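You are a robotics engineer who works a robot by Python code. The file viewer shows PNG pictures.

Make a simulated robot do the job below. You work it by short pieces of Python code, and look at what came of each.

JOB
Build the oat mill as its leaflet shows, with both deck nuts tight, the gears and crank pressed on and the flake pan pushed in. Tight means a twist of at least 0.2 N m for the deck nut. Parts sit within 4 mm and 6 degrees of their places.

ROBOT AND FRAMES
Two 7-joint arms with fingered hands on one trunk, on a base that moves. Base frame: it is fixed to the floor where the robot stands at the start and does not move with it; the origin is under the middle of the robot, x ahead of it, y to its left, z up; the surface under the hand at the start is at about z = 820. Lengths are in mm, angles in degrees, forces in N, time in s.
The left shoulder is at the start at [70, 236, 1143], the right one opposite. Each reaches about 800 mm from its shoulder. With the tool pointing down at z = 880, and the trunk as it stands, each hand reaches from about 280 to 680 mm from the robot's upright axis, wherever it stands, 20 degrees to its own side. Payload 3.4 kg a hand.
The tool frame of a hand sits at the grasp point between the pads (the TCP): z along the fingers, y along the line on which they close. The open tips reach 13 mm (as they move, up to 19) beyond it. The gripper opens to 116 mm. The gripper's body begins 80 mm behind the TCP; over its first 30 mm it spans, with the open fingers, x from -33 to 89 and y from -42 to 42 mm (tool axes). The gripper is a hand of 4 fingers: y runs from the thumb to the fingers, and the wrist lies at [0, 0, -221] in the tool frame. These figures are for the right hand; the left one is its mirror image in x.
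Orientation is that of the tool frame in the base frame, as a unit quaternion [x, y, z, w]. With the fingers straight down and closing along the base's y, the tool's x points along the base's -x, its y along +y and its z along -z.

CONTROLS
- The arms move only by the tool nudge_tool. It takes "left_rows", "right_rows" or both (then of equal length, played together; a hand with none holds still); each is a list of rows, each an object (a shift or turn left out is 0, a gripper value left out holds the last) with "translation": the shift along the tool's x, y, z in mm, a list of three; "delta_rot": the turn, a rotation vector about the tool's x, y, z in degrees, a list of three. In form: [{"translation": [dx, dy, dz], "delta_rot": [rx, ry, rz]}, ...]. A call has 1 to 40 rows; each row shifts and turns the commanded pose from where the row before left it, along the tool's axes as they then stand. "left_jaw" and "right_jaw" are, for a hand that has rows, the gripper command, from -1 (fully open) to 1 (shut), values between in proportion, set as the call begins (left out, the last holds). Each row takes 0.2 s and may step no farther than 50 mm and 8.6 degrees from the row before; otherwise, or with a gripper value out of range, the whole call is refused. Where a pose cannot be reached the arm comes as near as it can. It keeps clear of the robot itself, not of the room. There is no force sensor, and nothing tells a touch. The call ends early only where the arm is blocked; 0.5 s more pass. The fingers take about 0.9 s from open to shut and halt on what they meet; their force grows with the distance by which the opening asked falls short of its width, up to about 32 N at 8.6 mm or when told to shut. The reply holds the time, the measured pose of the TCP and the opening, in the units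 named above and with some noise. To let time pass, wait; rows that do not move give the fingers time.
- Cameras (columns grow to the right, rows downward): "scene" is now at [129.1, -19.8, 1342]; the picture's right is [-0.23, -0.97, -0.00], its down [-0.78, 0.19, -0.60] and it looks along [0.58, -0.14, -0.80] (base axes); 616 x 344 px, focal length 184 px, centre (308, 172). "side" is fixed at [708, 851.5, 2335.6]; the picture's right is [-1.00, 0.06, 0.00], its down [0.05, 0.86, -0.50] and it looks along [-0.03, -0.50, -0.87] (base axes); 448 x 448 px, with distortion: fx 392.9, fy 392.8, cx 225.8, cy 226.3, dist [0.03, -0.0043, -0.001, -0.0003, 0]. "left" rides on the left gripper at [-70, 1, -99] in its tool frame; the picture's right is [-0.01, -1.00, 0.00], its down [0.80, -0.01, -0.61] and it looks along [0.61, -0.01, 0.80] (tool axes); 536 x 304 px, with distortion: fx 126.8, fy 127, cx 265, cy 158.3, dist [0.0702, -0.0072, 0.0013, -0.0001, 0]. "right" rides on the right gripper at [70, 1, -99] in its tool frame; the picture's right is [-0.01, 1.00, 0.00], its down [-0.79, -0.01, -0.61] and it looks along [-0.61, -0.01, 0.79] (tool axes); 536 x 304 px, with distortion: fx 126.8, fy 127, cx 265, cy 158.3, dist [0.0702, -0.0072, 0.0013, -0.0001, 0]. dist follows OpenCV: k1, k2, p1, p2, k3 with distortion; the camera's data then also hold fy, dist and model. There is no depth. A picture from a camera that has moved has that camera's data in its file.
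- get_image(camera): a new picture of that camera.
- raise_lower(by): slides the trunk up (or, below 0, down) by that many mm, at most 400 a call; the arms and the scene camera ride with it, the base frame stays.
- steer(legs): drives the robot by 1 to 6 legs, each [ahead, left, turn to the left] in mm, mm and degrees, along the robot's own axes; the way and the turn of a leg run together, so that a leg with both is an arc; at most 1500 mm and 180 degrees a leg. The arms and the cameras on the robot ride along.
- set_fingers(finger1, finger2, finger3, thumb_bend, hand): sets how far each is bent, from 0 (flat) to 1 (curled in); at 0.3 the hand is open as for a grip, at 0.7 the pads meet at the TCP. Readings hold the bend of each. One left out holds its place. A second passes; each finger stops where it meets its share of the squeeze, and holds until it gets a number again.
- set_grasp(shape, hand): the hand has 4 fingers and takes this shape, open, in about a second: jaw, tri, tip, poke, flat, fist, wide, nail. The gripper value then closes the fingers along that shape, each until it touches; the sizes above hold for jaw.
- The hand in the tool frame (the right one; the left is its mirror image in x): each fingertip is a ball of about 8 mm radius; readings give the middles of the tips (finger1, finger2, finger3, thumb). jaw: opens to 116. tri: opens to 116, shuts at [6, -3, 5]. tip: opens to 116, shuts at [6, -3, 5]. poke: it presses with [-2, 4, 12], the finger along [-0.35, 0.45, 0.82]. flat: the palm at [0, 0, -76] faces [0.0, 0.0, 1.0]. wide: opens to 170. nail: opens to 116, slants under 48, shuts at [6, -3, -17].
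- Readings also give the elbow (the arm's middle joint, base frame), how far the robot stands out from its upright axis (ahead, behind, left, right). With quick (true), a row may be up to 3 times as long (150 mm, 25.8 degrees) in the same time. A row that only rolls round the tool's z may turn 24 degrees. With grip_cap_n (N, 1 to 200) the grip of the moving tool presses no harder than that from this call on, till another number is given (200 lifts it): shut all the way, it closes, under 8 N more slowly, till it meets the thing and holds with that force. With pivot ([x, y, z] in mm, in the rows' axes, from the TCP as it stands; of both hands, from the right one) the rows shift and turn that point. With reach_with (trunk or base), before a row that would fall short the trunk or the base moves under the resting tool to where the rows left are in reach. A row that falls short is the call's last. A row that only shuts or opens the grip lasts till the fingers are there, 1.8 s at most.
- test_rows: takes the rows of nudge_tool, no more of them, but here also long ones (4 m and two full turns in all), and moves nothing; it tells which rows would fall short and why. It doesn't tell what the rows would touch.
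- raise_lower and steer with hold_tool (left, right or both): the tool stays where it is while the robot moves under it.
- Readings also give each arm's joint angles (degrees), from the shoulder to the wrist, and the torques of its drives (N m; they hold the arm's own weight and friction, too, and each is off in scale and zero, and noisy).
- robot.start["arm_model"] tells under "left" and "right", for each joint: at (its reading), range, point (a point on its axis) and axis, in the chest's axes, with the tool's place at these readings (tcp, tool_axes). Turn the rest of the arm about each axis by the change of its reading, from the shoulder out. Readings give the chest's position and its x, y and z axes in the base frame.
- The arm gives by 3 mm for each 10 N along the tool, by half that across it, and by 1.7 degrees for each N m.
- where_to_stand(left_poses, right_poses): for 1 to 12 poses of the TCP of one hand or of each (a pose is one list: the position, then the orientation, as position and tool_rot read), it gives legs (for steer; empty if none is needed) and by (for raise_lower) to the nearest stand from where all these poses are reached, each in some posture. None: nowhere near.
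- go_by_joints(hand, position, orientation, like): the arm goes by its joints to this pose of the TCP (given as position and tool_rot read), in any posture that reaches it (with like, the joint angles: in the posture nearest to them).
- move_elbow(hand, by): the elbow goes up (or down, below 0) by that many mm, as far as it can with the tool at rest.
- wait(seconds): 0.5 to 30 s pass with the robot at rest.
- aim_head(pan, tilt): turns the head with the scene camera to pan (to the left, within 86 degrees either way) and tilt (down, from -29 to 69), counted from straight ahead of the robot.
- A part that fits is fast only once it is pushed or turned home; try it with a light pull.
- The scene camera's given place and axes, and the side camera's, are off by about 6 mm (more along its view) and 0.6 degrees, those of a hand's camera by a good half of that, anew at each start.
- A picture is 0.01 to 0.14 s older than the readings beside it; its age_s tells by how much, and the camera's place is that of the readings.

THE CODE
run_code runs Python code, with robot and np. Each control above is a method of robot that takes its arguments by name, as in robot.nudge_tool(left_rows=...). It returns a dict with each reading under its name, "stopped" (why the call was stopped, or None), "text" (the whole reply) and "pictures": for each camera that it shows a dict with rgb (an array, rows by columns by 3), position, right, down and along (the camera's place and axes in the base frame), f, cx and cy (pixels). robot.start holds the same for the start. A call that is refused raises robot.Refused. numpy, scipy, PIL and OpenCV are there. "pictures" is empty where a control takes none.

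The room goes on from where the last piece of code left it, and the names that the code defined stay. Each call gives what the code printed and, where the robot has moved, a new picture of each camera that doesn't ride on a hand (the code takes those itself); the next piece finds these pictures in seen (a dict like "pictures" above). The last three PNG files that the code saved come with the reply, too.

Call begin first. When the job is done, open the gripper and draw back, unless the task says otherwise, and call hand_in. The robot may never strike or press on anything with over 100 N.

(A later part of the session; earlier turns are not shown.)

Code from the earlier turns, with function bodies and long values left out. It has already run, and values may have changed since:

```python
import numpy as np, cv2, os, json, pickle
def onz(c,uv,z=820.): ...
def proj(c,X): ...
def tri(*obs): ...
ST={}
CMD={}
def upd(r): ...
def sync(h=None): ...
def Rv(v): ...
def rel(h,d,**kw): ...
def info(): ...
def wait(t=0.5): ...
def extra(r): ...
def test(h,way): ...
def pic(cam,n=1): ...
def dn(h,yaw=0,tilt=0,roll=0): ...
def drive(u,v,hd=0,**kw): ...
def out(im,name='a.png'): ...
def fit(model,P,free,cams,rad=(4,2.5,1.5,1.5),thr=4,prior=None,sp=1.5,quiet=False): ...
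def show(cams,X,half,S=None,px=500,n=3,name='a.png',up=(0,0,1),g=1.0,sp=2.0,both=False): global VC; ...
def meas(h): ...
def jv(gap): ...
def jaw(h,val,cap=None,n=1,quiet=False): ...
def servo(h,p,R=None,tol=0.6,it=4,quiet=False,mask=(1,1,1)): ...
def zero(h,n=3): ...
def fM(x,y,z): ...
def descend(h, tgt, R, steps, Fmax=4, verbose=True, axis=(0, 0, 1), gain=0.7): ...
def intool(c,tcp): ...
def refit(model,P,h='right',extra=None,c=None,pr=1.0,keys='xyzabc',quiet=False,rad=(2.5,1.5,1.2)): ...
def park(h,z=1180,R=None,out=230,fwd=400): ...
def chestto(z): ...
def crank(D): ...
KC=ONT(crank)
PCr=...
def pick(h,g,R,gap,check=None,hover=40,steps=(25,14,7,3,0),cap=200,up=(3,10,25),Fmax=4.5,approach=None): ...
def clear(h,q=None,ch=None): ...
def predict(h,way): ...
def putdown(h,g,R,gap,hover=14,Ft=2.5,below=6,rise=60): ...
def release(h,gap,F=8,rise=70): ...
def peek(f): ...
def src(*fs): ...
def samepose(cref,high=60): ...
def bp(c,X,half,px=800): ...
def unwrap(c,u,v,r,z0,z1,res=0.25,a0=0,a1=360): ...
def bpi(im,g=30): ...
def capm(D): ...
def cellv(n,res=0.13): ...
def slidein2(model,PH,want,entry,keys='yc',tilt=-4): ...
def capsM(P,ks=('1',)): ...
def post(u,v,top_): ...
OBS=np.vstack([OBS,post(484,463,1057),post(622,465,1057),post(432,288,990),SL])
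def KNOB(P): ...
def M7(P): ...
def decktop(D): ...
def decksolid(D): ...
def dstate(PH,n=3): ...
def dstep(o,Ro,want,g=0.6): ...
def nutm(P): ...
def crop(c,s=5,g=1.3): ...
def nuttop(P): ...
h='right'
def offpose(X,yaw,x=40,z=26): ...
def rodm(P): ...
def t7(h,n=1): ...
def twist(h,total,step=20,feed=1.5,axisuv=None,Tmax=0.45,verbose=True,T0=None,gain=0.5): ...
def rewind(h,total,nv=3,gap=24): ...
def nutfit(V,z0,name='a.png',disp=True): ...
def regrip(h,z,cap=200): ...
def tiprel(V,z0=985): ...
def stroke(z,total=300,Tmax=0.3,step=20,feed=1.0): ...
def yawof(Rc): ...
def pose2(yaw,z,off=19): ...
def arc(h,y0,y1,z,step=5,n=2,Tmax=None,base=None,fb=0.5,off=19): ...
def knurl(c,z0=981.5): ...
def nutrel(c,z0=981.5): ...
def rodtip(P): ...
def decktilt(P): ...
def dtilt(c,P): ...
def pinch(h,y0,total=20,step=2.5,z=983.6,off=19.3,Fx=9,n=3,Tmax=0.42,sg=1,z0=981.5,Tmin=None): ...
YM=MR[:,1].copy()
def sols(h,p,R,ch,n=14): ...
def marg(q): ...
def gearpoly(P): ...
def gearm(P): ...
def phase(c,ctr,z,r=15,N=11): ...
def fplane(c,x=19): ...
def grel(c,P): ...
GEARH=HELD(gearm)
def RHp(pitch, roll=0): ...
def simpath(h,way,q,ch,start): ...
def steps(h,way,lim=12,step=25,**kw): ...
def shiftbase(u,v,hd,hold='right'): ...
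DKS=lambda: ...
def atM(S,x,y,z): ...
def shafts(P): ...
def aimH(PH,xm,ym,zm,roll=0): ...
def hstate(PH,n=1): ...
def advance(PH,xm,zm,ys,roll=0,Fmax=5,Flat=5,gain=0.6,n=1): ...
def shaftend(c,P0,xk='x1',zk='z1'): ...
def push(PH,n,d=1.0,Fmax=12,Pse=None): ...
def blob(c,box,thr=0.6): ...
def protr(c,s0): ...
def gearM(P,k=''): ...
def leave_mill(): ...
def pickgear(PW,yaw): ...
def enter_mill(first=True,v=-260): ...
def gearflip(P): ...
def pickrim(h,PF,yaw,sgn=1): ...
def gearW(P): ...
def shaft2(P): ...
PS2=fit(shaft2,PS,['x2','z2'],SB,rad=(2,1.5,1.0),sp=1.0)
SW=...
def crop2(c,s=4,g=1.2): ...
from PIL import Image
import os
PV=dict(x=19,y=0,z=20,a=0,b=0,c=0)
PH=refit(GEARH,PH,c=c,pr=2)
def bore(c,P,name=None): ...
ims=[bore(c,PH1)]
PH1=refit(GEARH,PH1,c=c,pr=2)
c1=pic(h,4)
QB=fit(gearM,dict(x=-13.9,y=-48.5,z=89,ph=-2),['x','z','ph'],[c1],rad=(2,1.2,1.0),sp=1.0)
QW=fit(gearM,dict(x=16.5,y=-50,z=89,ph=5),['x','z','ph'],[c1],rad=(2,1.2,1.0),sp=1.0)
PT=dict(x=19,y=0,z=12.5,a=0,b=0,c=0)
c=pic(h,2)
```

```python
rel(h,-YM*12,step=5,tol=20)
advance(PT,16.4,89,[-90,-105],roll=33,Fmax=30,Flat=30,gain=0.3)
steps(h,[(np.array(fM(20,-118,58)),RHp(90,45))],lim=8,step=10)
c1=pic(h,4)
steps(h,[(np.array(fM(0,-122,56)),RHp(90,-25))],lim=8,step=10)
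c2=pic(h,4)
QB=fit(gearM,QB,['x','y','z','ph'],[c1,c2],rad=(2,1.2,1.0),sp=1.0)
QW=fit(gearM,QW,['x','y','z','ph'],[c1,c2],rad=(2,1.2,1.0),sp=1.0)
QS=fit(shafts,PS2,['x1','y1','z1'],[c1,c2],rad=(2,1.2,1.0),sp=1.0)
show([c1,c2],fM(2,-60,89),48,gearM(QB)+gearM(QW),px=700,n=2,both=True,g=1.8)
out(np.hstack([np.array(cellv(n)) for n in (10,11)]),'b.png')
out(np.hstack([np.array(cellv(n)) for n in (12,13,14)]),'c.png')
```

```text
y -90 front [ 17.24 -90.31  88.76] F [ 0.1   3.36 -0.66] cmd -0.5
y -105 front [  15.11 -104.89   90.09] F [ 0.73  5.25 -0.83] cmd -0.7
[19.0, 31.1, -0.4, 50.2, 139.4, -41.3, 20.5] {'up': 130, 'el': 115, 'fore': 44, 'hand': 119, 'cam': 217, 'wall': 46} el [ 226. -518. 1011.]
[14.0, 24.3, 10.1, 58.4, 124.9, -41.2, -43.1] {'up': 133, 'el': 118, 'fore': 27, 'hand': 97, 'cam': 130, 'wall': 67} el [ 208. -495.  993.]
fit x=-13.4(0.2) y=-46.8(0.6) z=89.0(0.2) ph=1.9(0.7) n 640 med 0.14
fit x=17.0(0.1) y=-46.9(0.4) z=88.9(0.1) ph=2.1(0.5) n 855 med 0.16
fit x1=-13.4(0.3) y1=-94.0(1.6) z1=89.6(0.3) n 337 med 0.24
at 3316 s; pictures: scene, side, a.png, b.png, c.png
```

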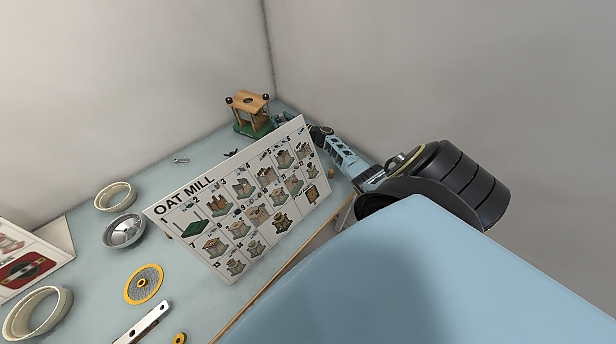

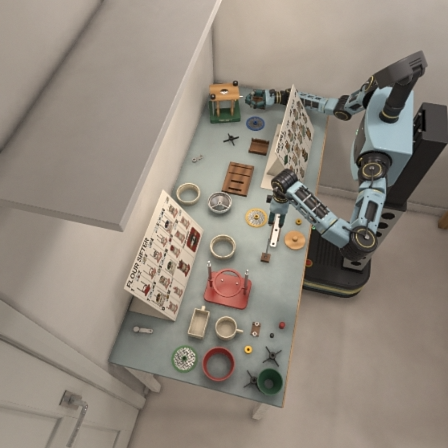

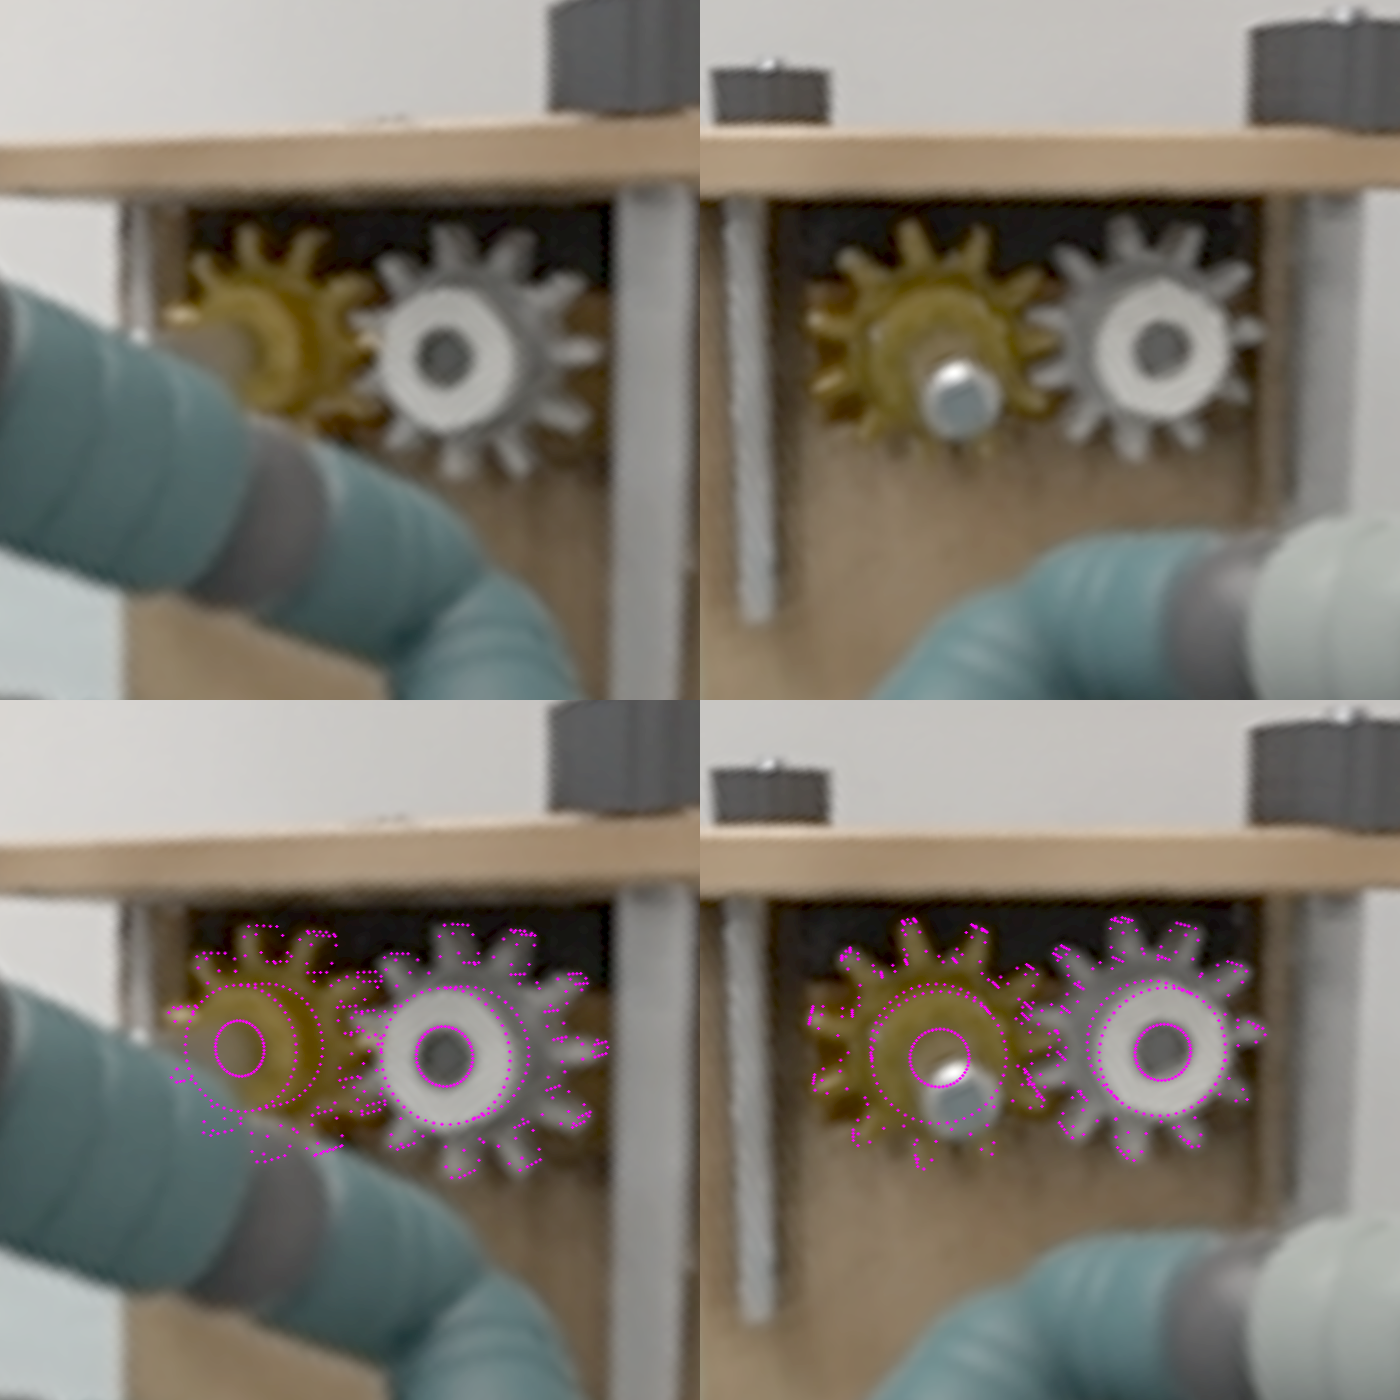

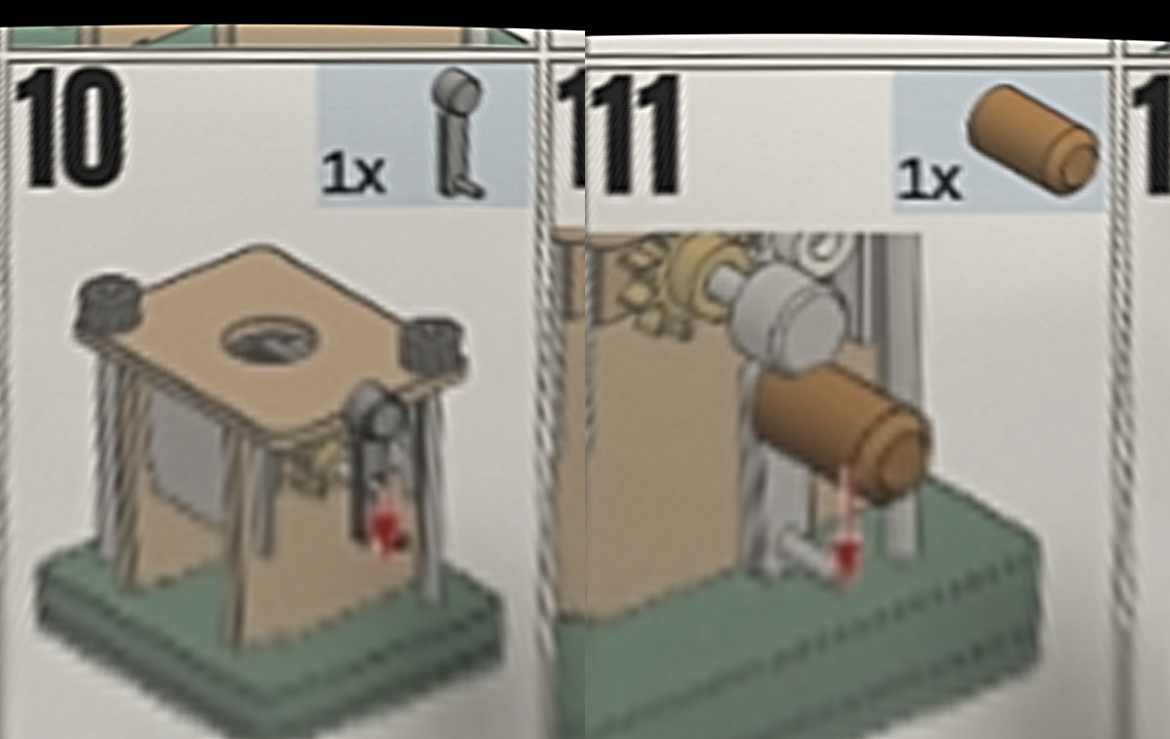

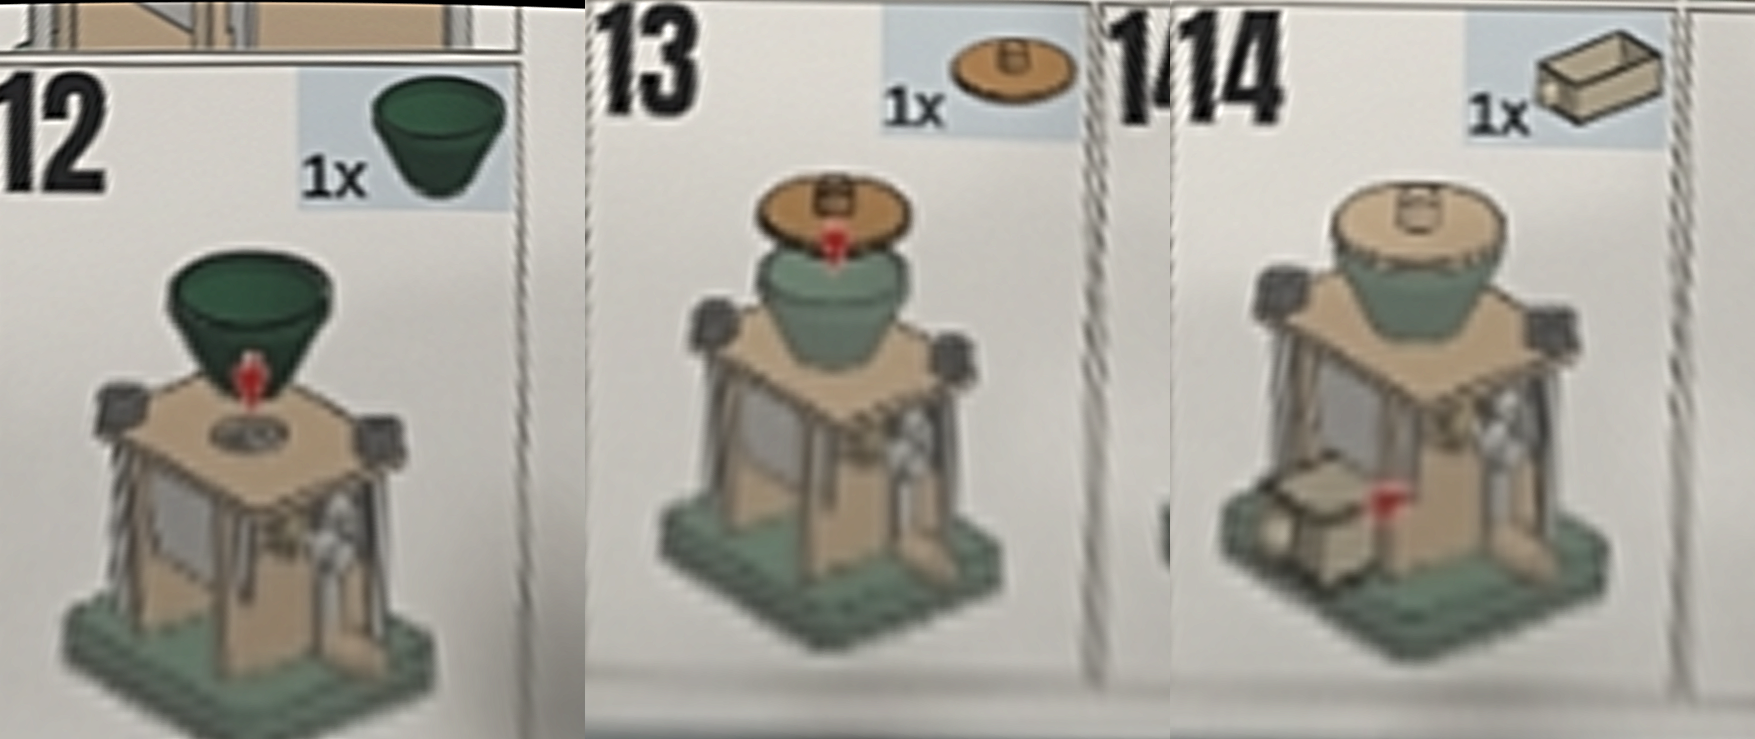

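```python
steps(h,[(np.array(fM(0,-140,68)),RHp(90,-8))]+SW,lim=8,step=18,jaw=jv(30))
steps(h,[(np.array([530,-590,950.]),RHp(0))],lim=8,step=18)
r=upd(robot.raise_lower(by=float(1365-ST['chest position'][2])));print(extra(r));wait();sync()
print(meas(h)[0],clear(h))
steps(h,[(np.array([520,-600,1090.]),dn(h,-161)),(np.array([500,-595,1120.]),dn(h,-70)),(np.array([480,-540,1170.]),dn(h,-30))],lim=8,step=35)
park('right',1200);park('left',1200);info()
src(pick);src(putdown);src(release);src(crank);print(KC,PCr)
```

```text
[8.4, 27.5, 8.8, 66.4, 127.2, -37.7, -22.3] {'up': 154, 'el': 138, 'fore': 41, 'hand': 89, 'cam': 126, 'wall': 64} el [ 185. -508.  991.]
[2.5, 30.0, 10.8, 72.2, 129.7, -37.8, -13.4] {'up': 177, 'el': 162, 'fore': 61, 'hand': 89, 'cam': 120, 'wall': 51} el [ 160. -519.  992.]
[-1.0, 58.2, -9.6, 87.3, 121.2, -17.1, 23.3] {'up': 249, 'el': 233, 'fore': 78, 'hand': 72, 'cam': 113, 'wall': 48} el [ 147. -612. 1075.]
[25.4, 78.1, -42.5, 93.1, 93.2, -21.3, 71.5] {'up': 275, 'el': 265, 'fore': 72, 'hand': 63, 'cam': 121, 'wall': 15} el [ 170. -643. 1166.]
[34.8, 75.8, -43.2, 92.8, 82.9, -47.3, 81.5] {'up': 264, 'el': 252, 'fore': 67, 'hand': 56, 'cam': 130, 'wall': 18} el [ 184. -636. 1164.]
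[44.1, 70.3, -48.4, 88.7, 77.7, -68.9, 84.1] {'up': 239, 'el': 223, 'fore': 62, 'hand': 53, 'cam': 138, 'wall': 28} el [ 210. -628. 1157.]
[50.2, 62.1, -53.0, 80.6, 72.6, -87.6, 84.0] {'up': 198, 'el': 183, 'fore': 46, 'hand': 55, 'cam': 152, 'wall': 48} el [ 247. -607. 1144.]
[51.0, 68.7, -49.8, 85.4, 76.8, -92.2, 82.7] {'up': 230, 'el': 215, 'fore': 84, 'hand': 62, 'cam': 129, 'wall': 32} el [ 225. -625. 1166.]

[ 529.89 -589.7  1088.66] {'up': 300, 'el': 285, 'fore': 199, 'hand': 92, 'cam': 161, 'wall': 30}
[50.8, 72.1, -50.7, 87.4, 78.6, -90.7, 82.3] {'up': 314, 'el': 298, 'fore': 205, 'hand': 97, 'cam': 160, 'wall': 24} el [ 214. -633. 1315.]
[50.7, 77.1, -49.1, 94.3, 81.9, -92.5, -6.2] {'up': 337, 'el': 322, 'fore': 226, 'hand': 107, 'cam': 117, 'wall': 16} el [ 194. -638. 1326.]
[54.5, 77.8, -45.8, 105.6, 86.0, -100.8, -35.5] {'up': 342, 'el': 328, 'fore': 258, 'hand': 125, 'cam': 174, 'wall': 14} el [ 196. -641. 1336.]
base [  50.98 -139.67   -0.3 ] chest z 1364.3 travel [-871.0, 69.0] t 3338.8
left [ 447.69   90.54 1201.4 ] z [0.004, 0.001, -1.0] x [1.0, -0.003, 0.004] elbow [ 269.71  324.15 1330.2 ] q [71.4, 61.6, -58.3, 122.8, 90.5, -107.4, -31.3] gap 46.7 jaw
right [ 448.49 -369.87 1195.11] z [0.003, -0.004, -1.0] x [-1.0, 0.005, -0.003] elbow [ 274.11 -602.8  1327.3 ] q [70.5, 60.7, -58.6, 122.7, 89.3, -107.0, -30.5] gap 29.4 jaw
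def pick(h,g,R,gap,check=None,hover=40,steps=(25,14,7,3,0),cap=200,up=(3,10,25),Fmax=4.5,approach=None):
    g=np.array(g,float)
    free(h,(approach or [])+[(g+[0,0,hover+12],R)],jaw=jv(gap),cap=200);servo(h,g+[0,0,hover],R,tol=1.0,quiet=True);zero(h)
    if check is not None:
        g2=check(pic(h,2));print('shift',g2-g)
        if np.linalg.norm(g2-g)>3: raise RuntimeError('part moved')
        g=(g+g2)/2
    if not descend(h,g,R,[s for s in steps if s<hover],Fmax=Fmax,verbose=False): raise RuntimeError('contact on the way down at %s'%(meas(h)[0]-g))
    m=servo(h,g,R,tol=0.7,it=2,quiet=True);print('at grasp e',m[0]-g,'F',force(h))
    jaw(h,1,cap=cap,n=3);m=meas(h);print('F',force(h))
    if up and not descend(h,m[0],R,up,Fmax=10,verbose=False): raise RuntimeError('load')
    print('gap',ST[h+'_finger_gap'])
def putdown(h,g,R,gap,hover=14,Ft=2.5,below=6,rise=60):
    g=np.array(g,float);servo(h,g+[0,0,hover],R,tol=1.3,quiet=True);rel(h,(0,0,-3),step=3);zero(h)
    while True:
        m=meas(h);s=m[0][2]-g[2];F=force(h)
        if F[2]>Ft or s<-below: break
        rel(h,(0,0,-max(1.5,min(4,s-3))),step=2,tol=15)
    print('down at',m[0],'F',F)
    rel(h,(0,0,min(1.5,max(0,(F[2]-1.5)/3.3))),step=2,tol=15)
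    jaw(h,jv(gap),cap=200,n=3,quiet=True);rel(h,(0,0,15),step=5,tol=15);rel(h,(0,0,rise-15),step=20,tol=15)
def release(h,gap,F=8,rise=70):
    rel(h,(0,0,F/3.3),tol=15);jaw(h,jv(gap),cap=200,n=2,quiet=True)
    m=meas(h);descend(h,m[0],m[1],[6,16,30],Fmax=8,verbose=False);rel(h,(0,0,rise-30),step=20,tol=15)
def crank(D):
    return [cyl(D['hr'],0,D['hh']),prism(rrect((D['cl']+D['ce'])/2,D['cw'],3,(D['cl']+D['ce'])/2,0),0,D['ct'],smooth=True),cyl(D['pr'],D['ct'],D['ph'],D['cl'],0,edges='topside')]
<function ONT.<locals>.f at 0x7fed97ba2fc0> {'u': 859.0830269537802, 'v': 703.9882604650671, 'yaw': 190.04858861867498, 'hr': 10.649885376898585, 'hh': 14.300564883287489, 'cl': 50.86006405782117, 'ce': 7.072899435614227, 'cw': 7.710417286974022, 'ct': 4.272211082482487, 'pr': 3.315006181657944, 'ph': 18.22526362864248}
at 3339 s; pictures: scene, side
```

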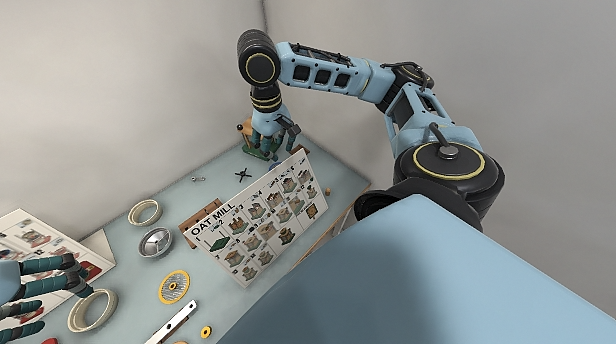

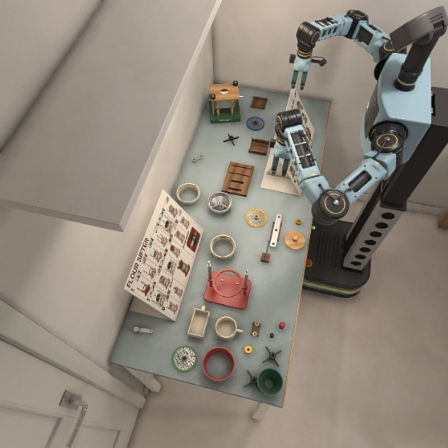

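```python
drive(45,450,0)
info()
print(OBS if len(str(OBS))<2000 else len(OBS))
print({k:v for k,v in ST.items() if not k.startswith(('left','right'))})
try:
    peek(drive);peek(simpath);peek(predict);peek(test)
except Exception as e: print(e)
```

```text
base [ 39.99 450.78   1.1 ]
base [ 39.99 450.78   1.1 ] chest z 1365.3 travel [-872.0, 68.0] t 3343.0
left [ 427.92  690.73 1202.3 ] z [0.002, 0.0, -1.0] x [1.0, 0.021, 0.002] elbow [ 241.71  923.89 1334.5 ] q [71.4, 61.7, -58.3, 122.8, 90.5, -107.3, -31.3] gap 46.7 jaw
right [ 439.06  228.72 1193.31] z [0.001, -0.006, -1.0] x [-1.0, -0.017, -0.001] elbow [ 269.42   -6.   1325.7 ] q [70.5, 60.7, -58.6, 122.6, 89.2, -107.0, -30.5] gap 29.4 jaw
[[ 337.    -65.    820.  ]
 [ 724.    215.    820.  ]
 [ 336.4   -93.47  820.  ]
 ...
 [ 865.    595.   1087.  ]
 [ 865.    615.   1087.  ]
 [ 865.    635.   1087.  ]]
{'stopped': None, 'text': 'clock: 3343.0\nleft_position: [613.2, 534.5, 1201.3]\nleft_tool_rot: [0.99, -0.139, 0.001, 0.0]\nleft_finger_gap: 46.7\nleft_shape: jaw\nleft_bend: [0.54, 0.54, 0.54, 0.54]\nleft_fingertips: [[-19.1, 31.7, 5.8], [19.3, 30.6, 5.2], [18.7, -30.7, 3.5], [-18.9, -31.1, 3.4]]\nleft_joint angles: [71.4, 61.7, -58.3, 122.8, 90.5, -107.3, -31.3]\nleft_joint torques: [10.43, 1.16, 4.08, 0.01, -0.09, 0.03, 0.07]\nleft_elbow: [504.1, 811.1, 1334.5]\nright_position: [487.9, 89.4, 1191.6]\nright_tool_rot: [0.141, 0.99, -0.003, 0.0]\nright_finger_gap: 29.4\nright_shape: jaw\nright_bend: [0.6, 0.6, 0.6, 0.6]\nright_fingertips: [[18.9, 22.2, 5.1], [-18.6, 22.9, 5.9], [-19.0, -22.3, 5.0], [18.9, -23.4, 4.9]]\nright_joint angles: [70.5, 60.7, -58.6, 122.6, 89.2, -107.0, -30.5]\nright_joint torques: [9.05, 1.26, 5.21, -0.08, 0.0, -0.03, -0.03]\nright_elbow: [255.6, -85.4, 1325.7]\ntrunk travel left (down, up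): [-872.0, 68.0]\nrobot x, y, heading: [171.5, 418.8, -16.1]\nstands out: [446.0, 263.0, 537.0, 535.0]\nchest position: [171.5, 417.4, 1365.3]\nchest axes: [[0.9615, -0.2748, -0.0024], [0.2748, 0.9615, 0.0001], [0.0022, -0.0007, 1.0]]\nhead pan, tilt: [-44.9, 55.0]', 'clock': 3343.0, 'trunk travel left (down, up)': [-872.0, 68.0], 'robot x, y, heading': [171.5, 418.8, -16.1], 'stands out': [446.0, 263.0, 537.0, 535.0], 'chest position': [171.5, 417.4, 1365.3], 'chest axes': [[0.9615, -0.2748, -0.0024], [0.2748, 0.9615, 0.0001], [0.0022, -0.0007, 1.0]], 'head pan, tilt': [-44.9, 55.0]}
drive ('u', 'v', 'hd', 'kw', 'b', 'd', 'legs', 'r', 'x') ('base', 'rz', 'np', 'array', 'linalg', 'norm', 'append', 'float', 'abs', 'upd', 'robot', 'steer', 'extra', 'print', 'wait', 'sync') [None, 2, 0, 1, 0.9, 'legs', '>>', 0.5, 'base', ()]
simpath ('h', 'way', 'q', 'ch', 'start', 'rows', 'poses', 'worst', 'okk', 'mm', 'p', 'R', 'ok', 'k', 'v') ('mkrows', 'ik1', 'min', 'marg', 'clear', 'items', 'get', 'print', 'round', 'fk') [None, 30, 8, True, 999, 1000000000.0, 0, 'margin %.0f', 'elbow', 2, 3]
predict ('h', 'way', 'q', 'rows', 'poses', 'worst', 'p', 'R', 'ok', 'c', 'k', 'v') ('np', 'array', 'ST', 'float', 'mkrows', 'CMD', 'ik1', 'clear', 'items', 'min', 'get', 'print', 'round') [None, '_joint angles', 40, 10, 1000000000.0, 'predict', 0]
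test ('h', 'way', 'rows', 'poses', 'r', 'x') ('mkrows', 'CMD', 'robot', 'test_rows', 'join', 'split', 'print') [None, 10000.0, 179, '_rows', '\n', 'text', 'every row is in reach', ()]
at 3343 s; pictures: scene, side
```

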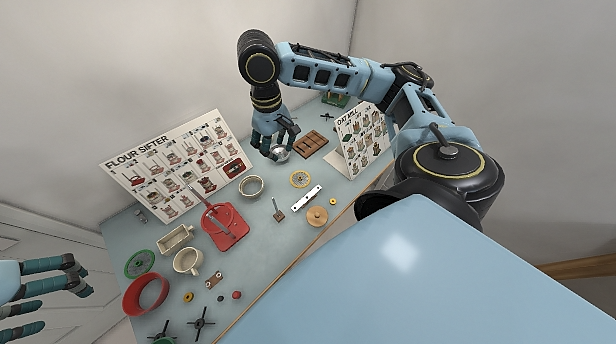

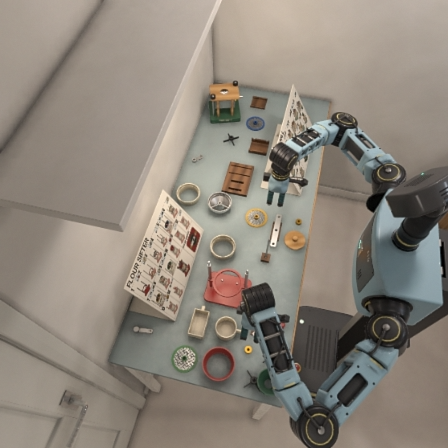

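```python
drive(205,450,-25);chestto(1340);info()
L_='left'
Rc=dn(L_,10);hub=np.array([PCr['u'],PCr['v'],835.5]);gc=hub-Rc@np.array([19,0,0.])
print(gc,Rc)
wayC=[(np.array([720,720,1180.]),Rc),(np.array([800,722,1100.]),Rc),(gc+[0,12,150],Rc),(gc+[0,0,60],Rc),(gc,Rc)]
test(L_,wayC);predict(L_,wayC)
```

```text
base [201.48 451.57 -24.5 ]
base [201.48 451.57 -24.5 ] chest z 1341.2 travel [-847.0, 93.0] t 3348.2
left [ 657.03  496.39 1176.6 ] z [-0.0, -0.002, -1.0] x [0.911, -0.413, 0.001] elbow [ 591.74  783.63 1306.6 ] q [70.5, 61.6, -57.7, 122.9, 90.0, -107.4, -31.3] gap 46.7 jaw
right [ 466.71   76.17 1170.51] z [-0.0, -0.004, -1.0] x [-0.908, 0.419, -0.001] elbow [ 210.34  -63.02 1302.  ] q [69.6, 60.6, -58.1, 122.8, 88.7, -107.0, -30.6] gap 29.4 jaw
[840.37 700.69 835.5 ] [[ 0.98  0.17  0.  ]
 [ 0.17 -0.98  0.  ]
 [ 0.    0.   -1.  ]]
every row is in reach
predict True [ 46.  48. -68.  42.  80. -61. -65.] {'up': 258, 'el': 249, 'fore': 21, 'hand': 17, 'cam': 34, 'wall': 272}
at 3348 s; pictures: scene, side
```

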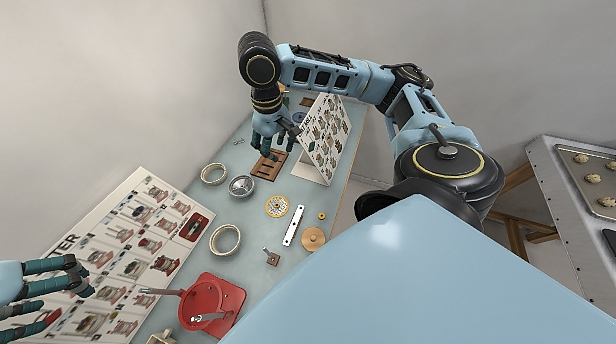

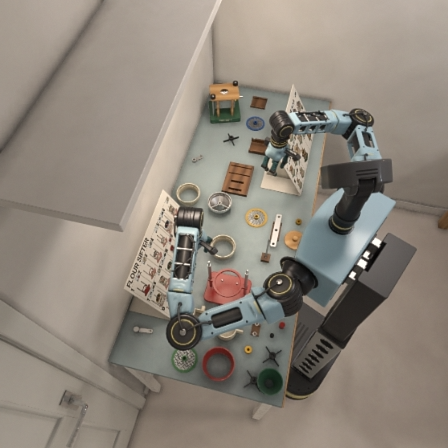

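```python
sync(L_)
steps(L_,[(np.array([700,700,1180.]),Rc),(np.array([760,735,1120.]),Rc),(np.array([800,735,1020.]),Rc)],lim=15,step=25,jaw=jv(34))
cA=pic(L_,3)
im=Image.fromarray(cA['rgb'].astype(np.uint8)).resize((1608,912),Image.BICUBIC)
from PIL import ImageDraw
d=ImageDraw.Draw(im)
for X in [(724,635,822),(865,635,1087),(794,635,954),(859,704,835),(922,700,820),(922,800,820),(922,760,1000)]:
    uv=np.array(proj(cA,np.array(X,float))).ravel()*3+1;d.ellipse([uv[0]-4,uv[1]-4,uv[0]+4,uv[1]+4],outline='magenta',width=2)
im.save('a.png')
```

```text
[63.6, 100.4, -54.4, 117.9, 98.7, -96.1, -36.4] {'up': 296, 'el': 458, 'fore': 317, 'hand': 205, 'cam': 293, 'wall': 391} el [ 462.  889. 1364.]
[58.2, 93.4, -58.8, 102.0, 91.4, -88.9, -46.2] {'up': 296, 'el': 437, 'fore': 248, 'hand': 139, 'cam': 219, 'wall': 362} el [ 487.  880. 1346.]
[54.0, 81.9, -67.0, 87.1, 85.6, -76.9, -51.1] {'up': 299, 'el': 392, 'fore': 151, 'hand': 74, 'cam': 144, 'wall': 325} el [ 526.  855. 1312.]
at 3355 s; pictures: scene, side, a.png
```

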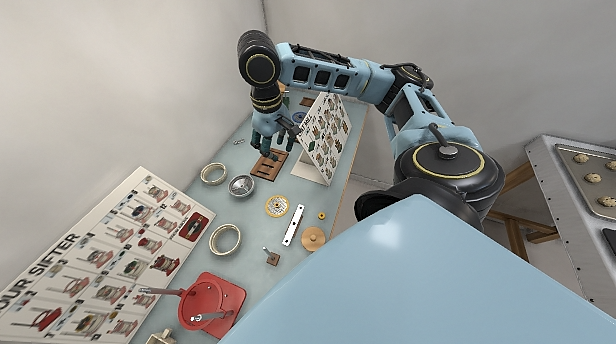

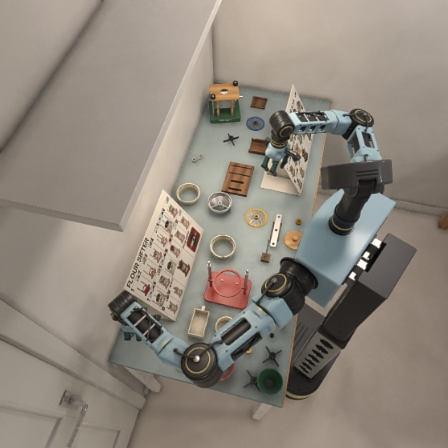

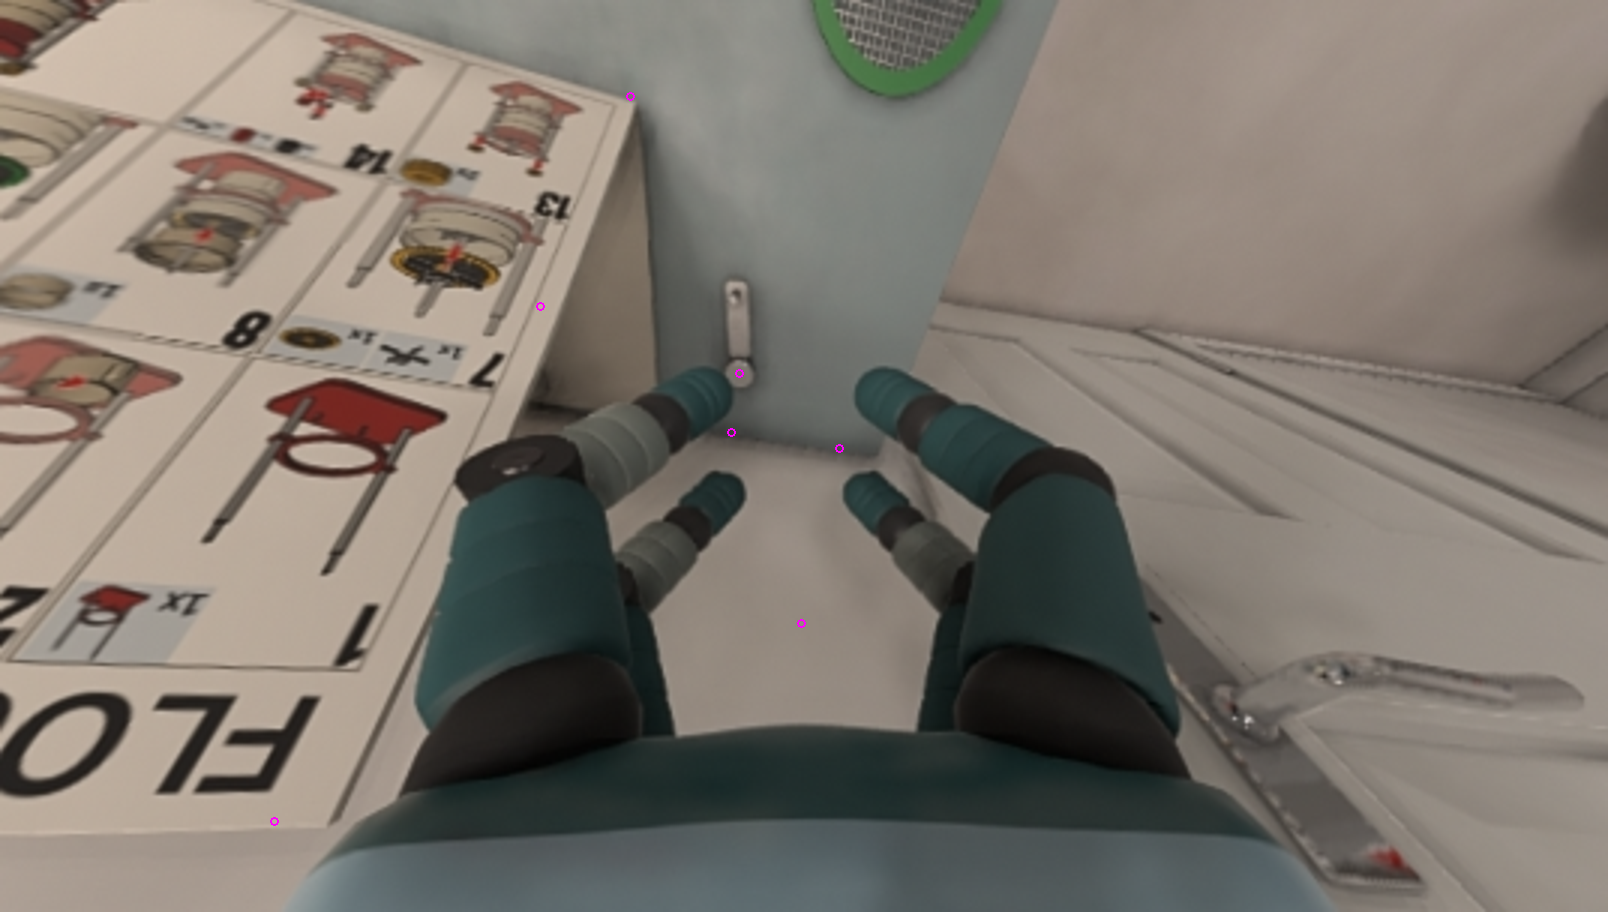

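```python
print(onz(cA,((636-1)/3,(100-1)/3),821),onz(cA,((333-1)/3,(824-1)/3),1087),cA['position'] if 'position' in cA else cA.keys())
steps(L_,[(np.array([790,770,1050.]),dn(L_,-20))],lim=15,step=20)
cB=pic(L_,3)
im=Image.fromarray(cB['rgb'].astype(np.uint8)).resize((1608,912),Image.BICUBIC)
d=ImageDraw.Draw(im)
for X in [(724,635,822),(865,635,1087),(794,635,954),(859,704,835)]:
    uv=np.array(proj(cB,np.array(X,float))).ravel()*3+1;d.ellipse([uv[0]-4,uv[1]-4,uv[0]+4,uv[1]+4],outline='magenta',width=2)
im.save('a.png');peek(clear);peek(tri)
```

```text
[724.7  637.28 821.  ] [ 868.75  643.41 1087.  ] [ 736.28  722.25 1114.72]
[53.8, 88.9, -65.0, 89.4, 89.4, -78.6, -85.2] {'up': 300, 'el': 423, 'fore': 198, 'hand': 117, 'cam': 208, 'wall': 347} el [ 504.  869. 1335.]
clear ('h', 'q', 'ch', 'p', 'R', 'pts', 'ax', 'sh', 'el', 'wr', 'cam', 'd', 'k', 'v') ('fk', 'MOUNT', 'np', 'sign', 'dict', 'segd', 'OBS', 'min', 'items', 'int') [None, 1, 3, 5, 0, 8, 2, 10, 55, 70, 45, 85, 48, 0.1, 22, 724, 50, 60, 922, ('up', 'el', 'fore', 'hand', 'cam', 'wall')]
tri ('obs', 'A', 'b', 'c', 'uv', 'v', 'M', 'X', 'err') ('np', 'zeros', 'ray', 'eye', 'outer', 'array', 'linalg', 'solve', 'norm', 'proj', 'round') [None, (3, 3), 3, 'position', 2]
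at 3356 s; pictures: scene, side, a.png
```

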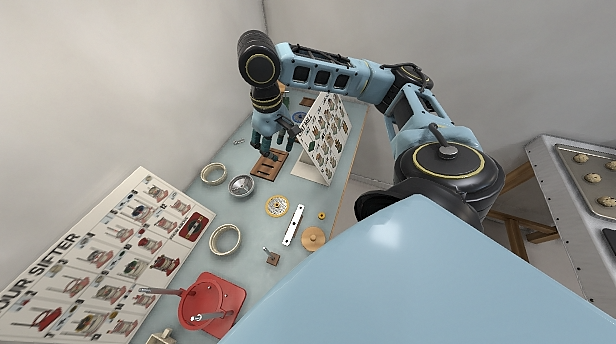

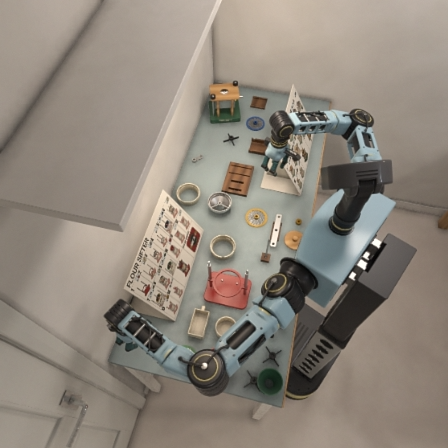

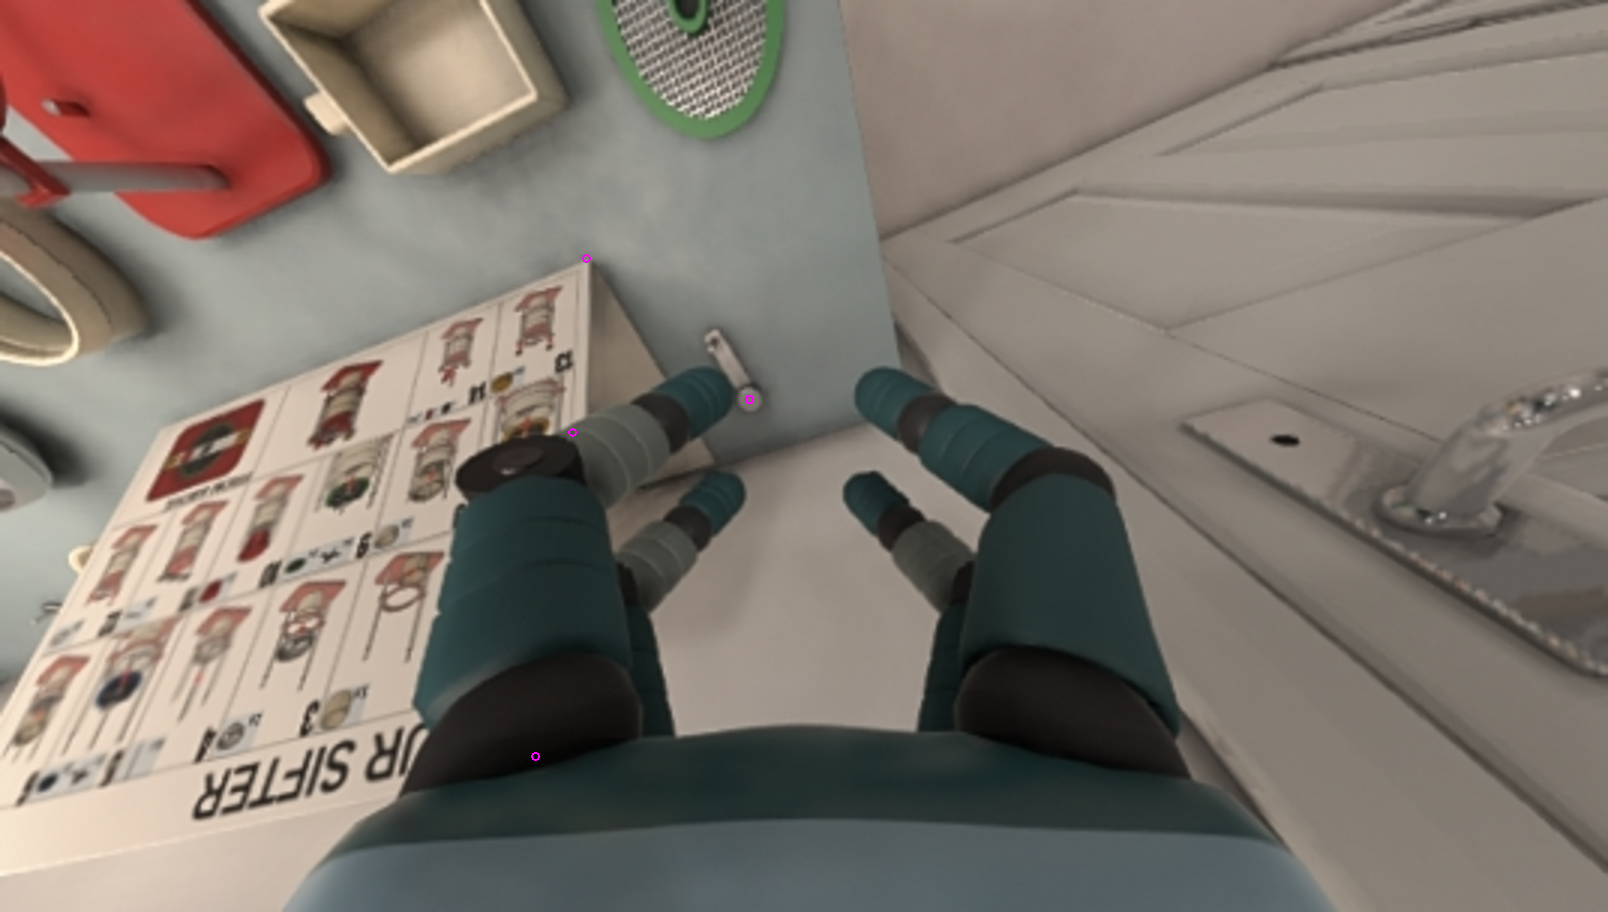

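```python
ax=np.array([np.cos(np.radians(10)),np.sin(np.radians(10)),0])
Rc=Rv(-2.2*ax)@dn(L_,10);print(Rc[:,2])
gc=hub-Rc@np.array([19,0,0.])
steps(L_,[(np.array([810,735,1010.]),Rc),(gc+[-5,18,120],Rc),(gc+[0,8,65],Rc)],lim=15,step=18)
cC=pic(L_,3)
steps(L_,[(gc+[0,0,38],Rc)],lim=15,step=10);servo(L_,gc+[0,0,38],Rc,tol=0.8)
cD=pic(L_,3)
PC1=dict(PCr);PC1['z']=820.6
PC1=fit(KC,PC1,['u','v','yaw'],[cD],rad=(3,2,1.2),sp=1.0)
PC2=fit(KC,PC1,['u','v','yaw','hr','hh','cl','ce','cw','ct','pr','ph'],[cA,cB,cC,cD],rad=(2,1.2,1.0),sp=1.0)
show([cC,cD],(838,700,828),55,KC(PC2),px=700,n=2,both=True)
```

```text
[ 0.01 -0.04 -1.  ]
[51.5, 80.6, -65.3, 83.6, 87.3, -74.7, -53.9] {'up': 299, 'el': 385, 'fore': 146, 'hand': 72, 'cam': 138, 'wall': 322} el [ 529.  850. 1306.]
[50.0, 69.7, -66.3, 70.9, 83.9, -70.9, -56.2] {'up': 297, 'el': 335, 'fore': 89, 'hand': 41, 'cam': 90, 'wall': 296} el [ 555.  817. 1273.]
[49.2, 61.6, -70.0, 59.9, 83.9, -65.3, -59.9] {'up': 288, 'el': 302, 'fore': 51, 'hand': 34, 'cam': 62, 'wall': 283} el [ 570.  793. 1249.]
[47.7, 57.0, -69.9, 54.4, 83.7, -62.6, -61.5] {'up': 279, 'el': 284, 'fore': 36, 'hand': 25, 'cam': 46, 'wall': 278} el [ 571.  775. 1234.]
servo left [840.45 700.22 874.1 ] e [-0.08  0.47 -0.6 ] [-0.09 -0.23  0.1 ] n 4
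fit u=859.0(0.4) v=703.5(0.4) yaw=187.4(0.5) n 221 med 0.2
fit u=858.3(1.0) v=703.6(0.2) yaw=187.8(0.3) hr=10.2(0.2) hh=14.7(1.9) cl=53.8(1.2) ce=4.5(0.9) cw=7.3(0.1) ct=6.4(1.5) pr=3.0(0.2) ph=25.7(2.4) n 1113 med 0.14
at 3364 s; pictures: scene, side, a.png
```

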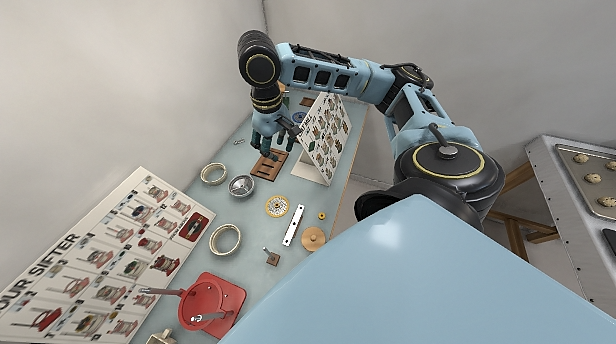

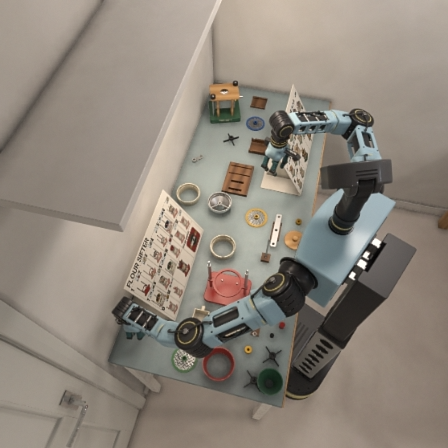

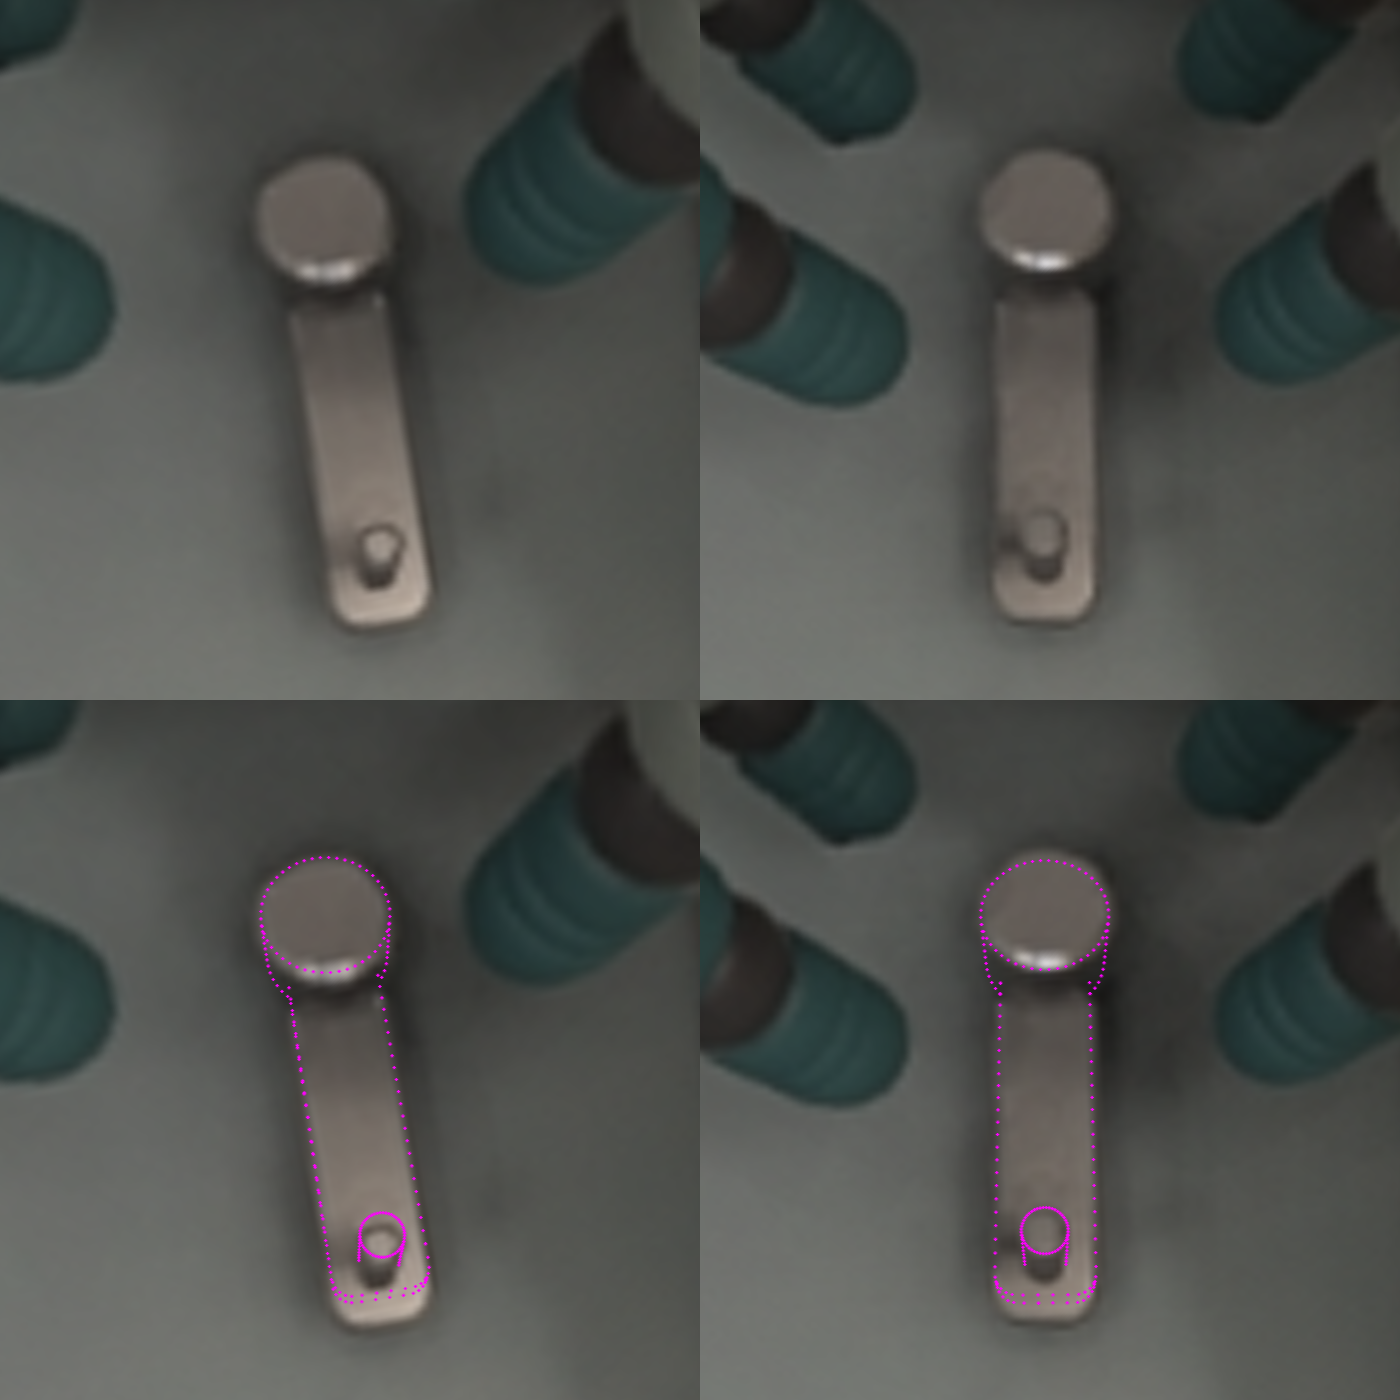

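```python
ax=np.array([np.cos(np.radians(7.6)),np.sin(np.radians(7.6)),0])
Rc=Rv(-2.0*ax)@dn(L_,7.6);hub=np.array([858.8,703.6,831.2]);gc=hub-Rc@np.array([19,0,4.4])
jaw(L_,jv(27),cap=200)
servo(L_,gc+[0,0,24],Rc,tol=0.7);zero(L_)
ok=descend(L_,gc,Rc,[16,10,6,3,1,0],Fmax=4.5,gain=0.6);print(ok,clear(L_))
c=pic(L_,3);PCx=dict(PC2);PCx.update(cl=53.5,ce=8,ct=5,ph=21,hh=15,hr=10.5)
PCx=fit(KC,PCx,['u','v','yaw'],[c],rad=(2,1.2,1.0),sp=1.0)
p,R=c['tcp'];print(R.T@(np.array([PCx['u'],PCx['v'],820.6])-p),ST['left_fingertips'])
show([c],(842,700,828),50,KC(PCx),px=700,n=1,both=True,g=1.5)
```

```text
left jaw 0.53 gap 26.7 tips [[-18.9, 21.2, 4.4], [19.0, 20.1, 3.3], [19.3, -21.0, 4.6], [-18.9, -21.0, 4.7]]
servo left [839.9  701.1  859.74] e [ 0.04  0.14 -0.14] [ 0.    0.02 -0.26] n 2
 s 16 e [ 0.16  0.69 15.11] F [0.05 0.07 0.53]
 s 10 e [-0.03  0.6  10.71] F [-0.58 -0.02  0.62]
 s 6 e [-0.26  0.17  5.9 ] F [-0.5  -0.11  2.25]
 s 3 e [ 1.11 -0.53  2.02] F [-0.52 -0.05  2.15]
 s 1 e [-0.64  0.65  1.69] F [ 0.05 -0.18  0.01]
 s 0 e [-0.36  1.42  0.16] F [-0.48  0.39  2.03]
True {'up': 263, 'el': 258, 'fore': 33, 'hand': 27, 'cam': 44, 'wall': 274}
fit u=858.1(0.2) v=704.0(0.3) yaw=187.2(0.4) n 241 med 0.22
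[18.54  0.55 15.23] [[-18.8, 20.2, 4.5], [19.3, 20.0, 4.7], [18.8, -20.5, 5.3], [-18.7, -21.6, 4.2]]
at 3371 s; pictures: scene, side, a.png
```

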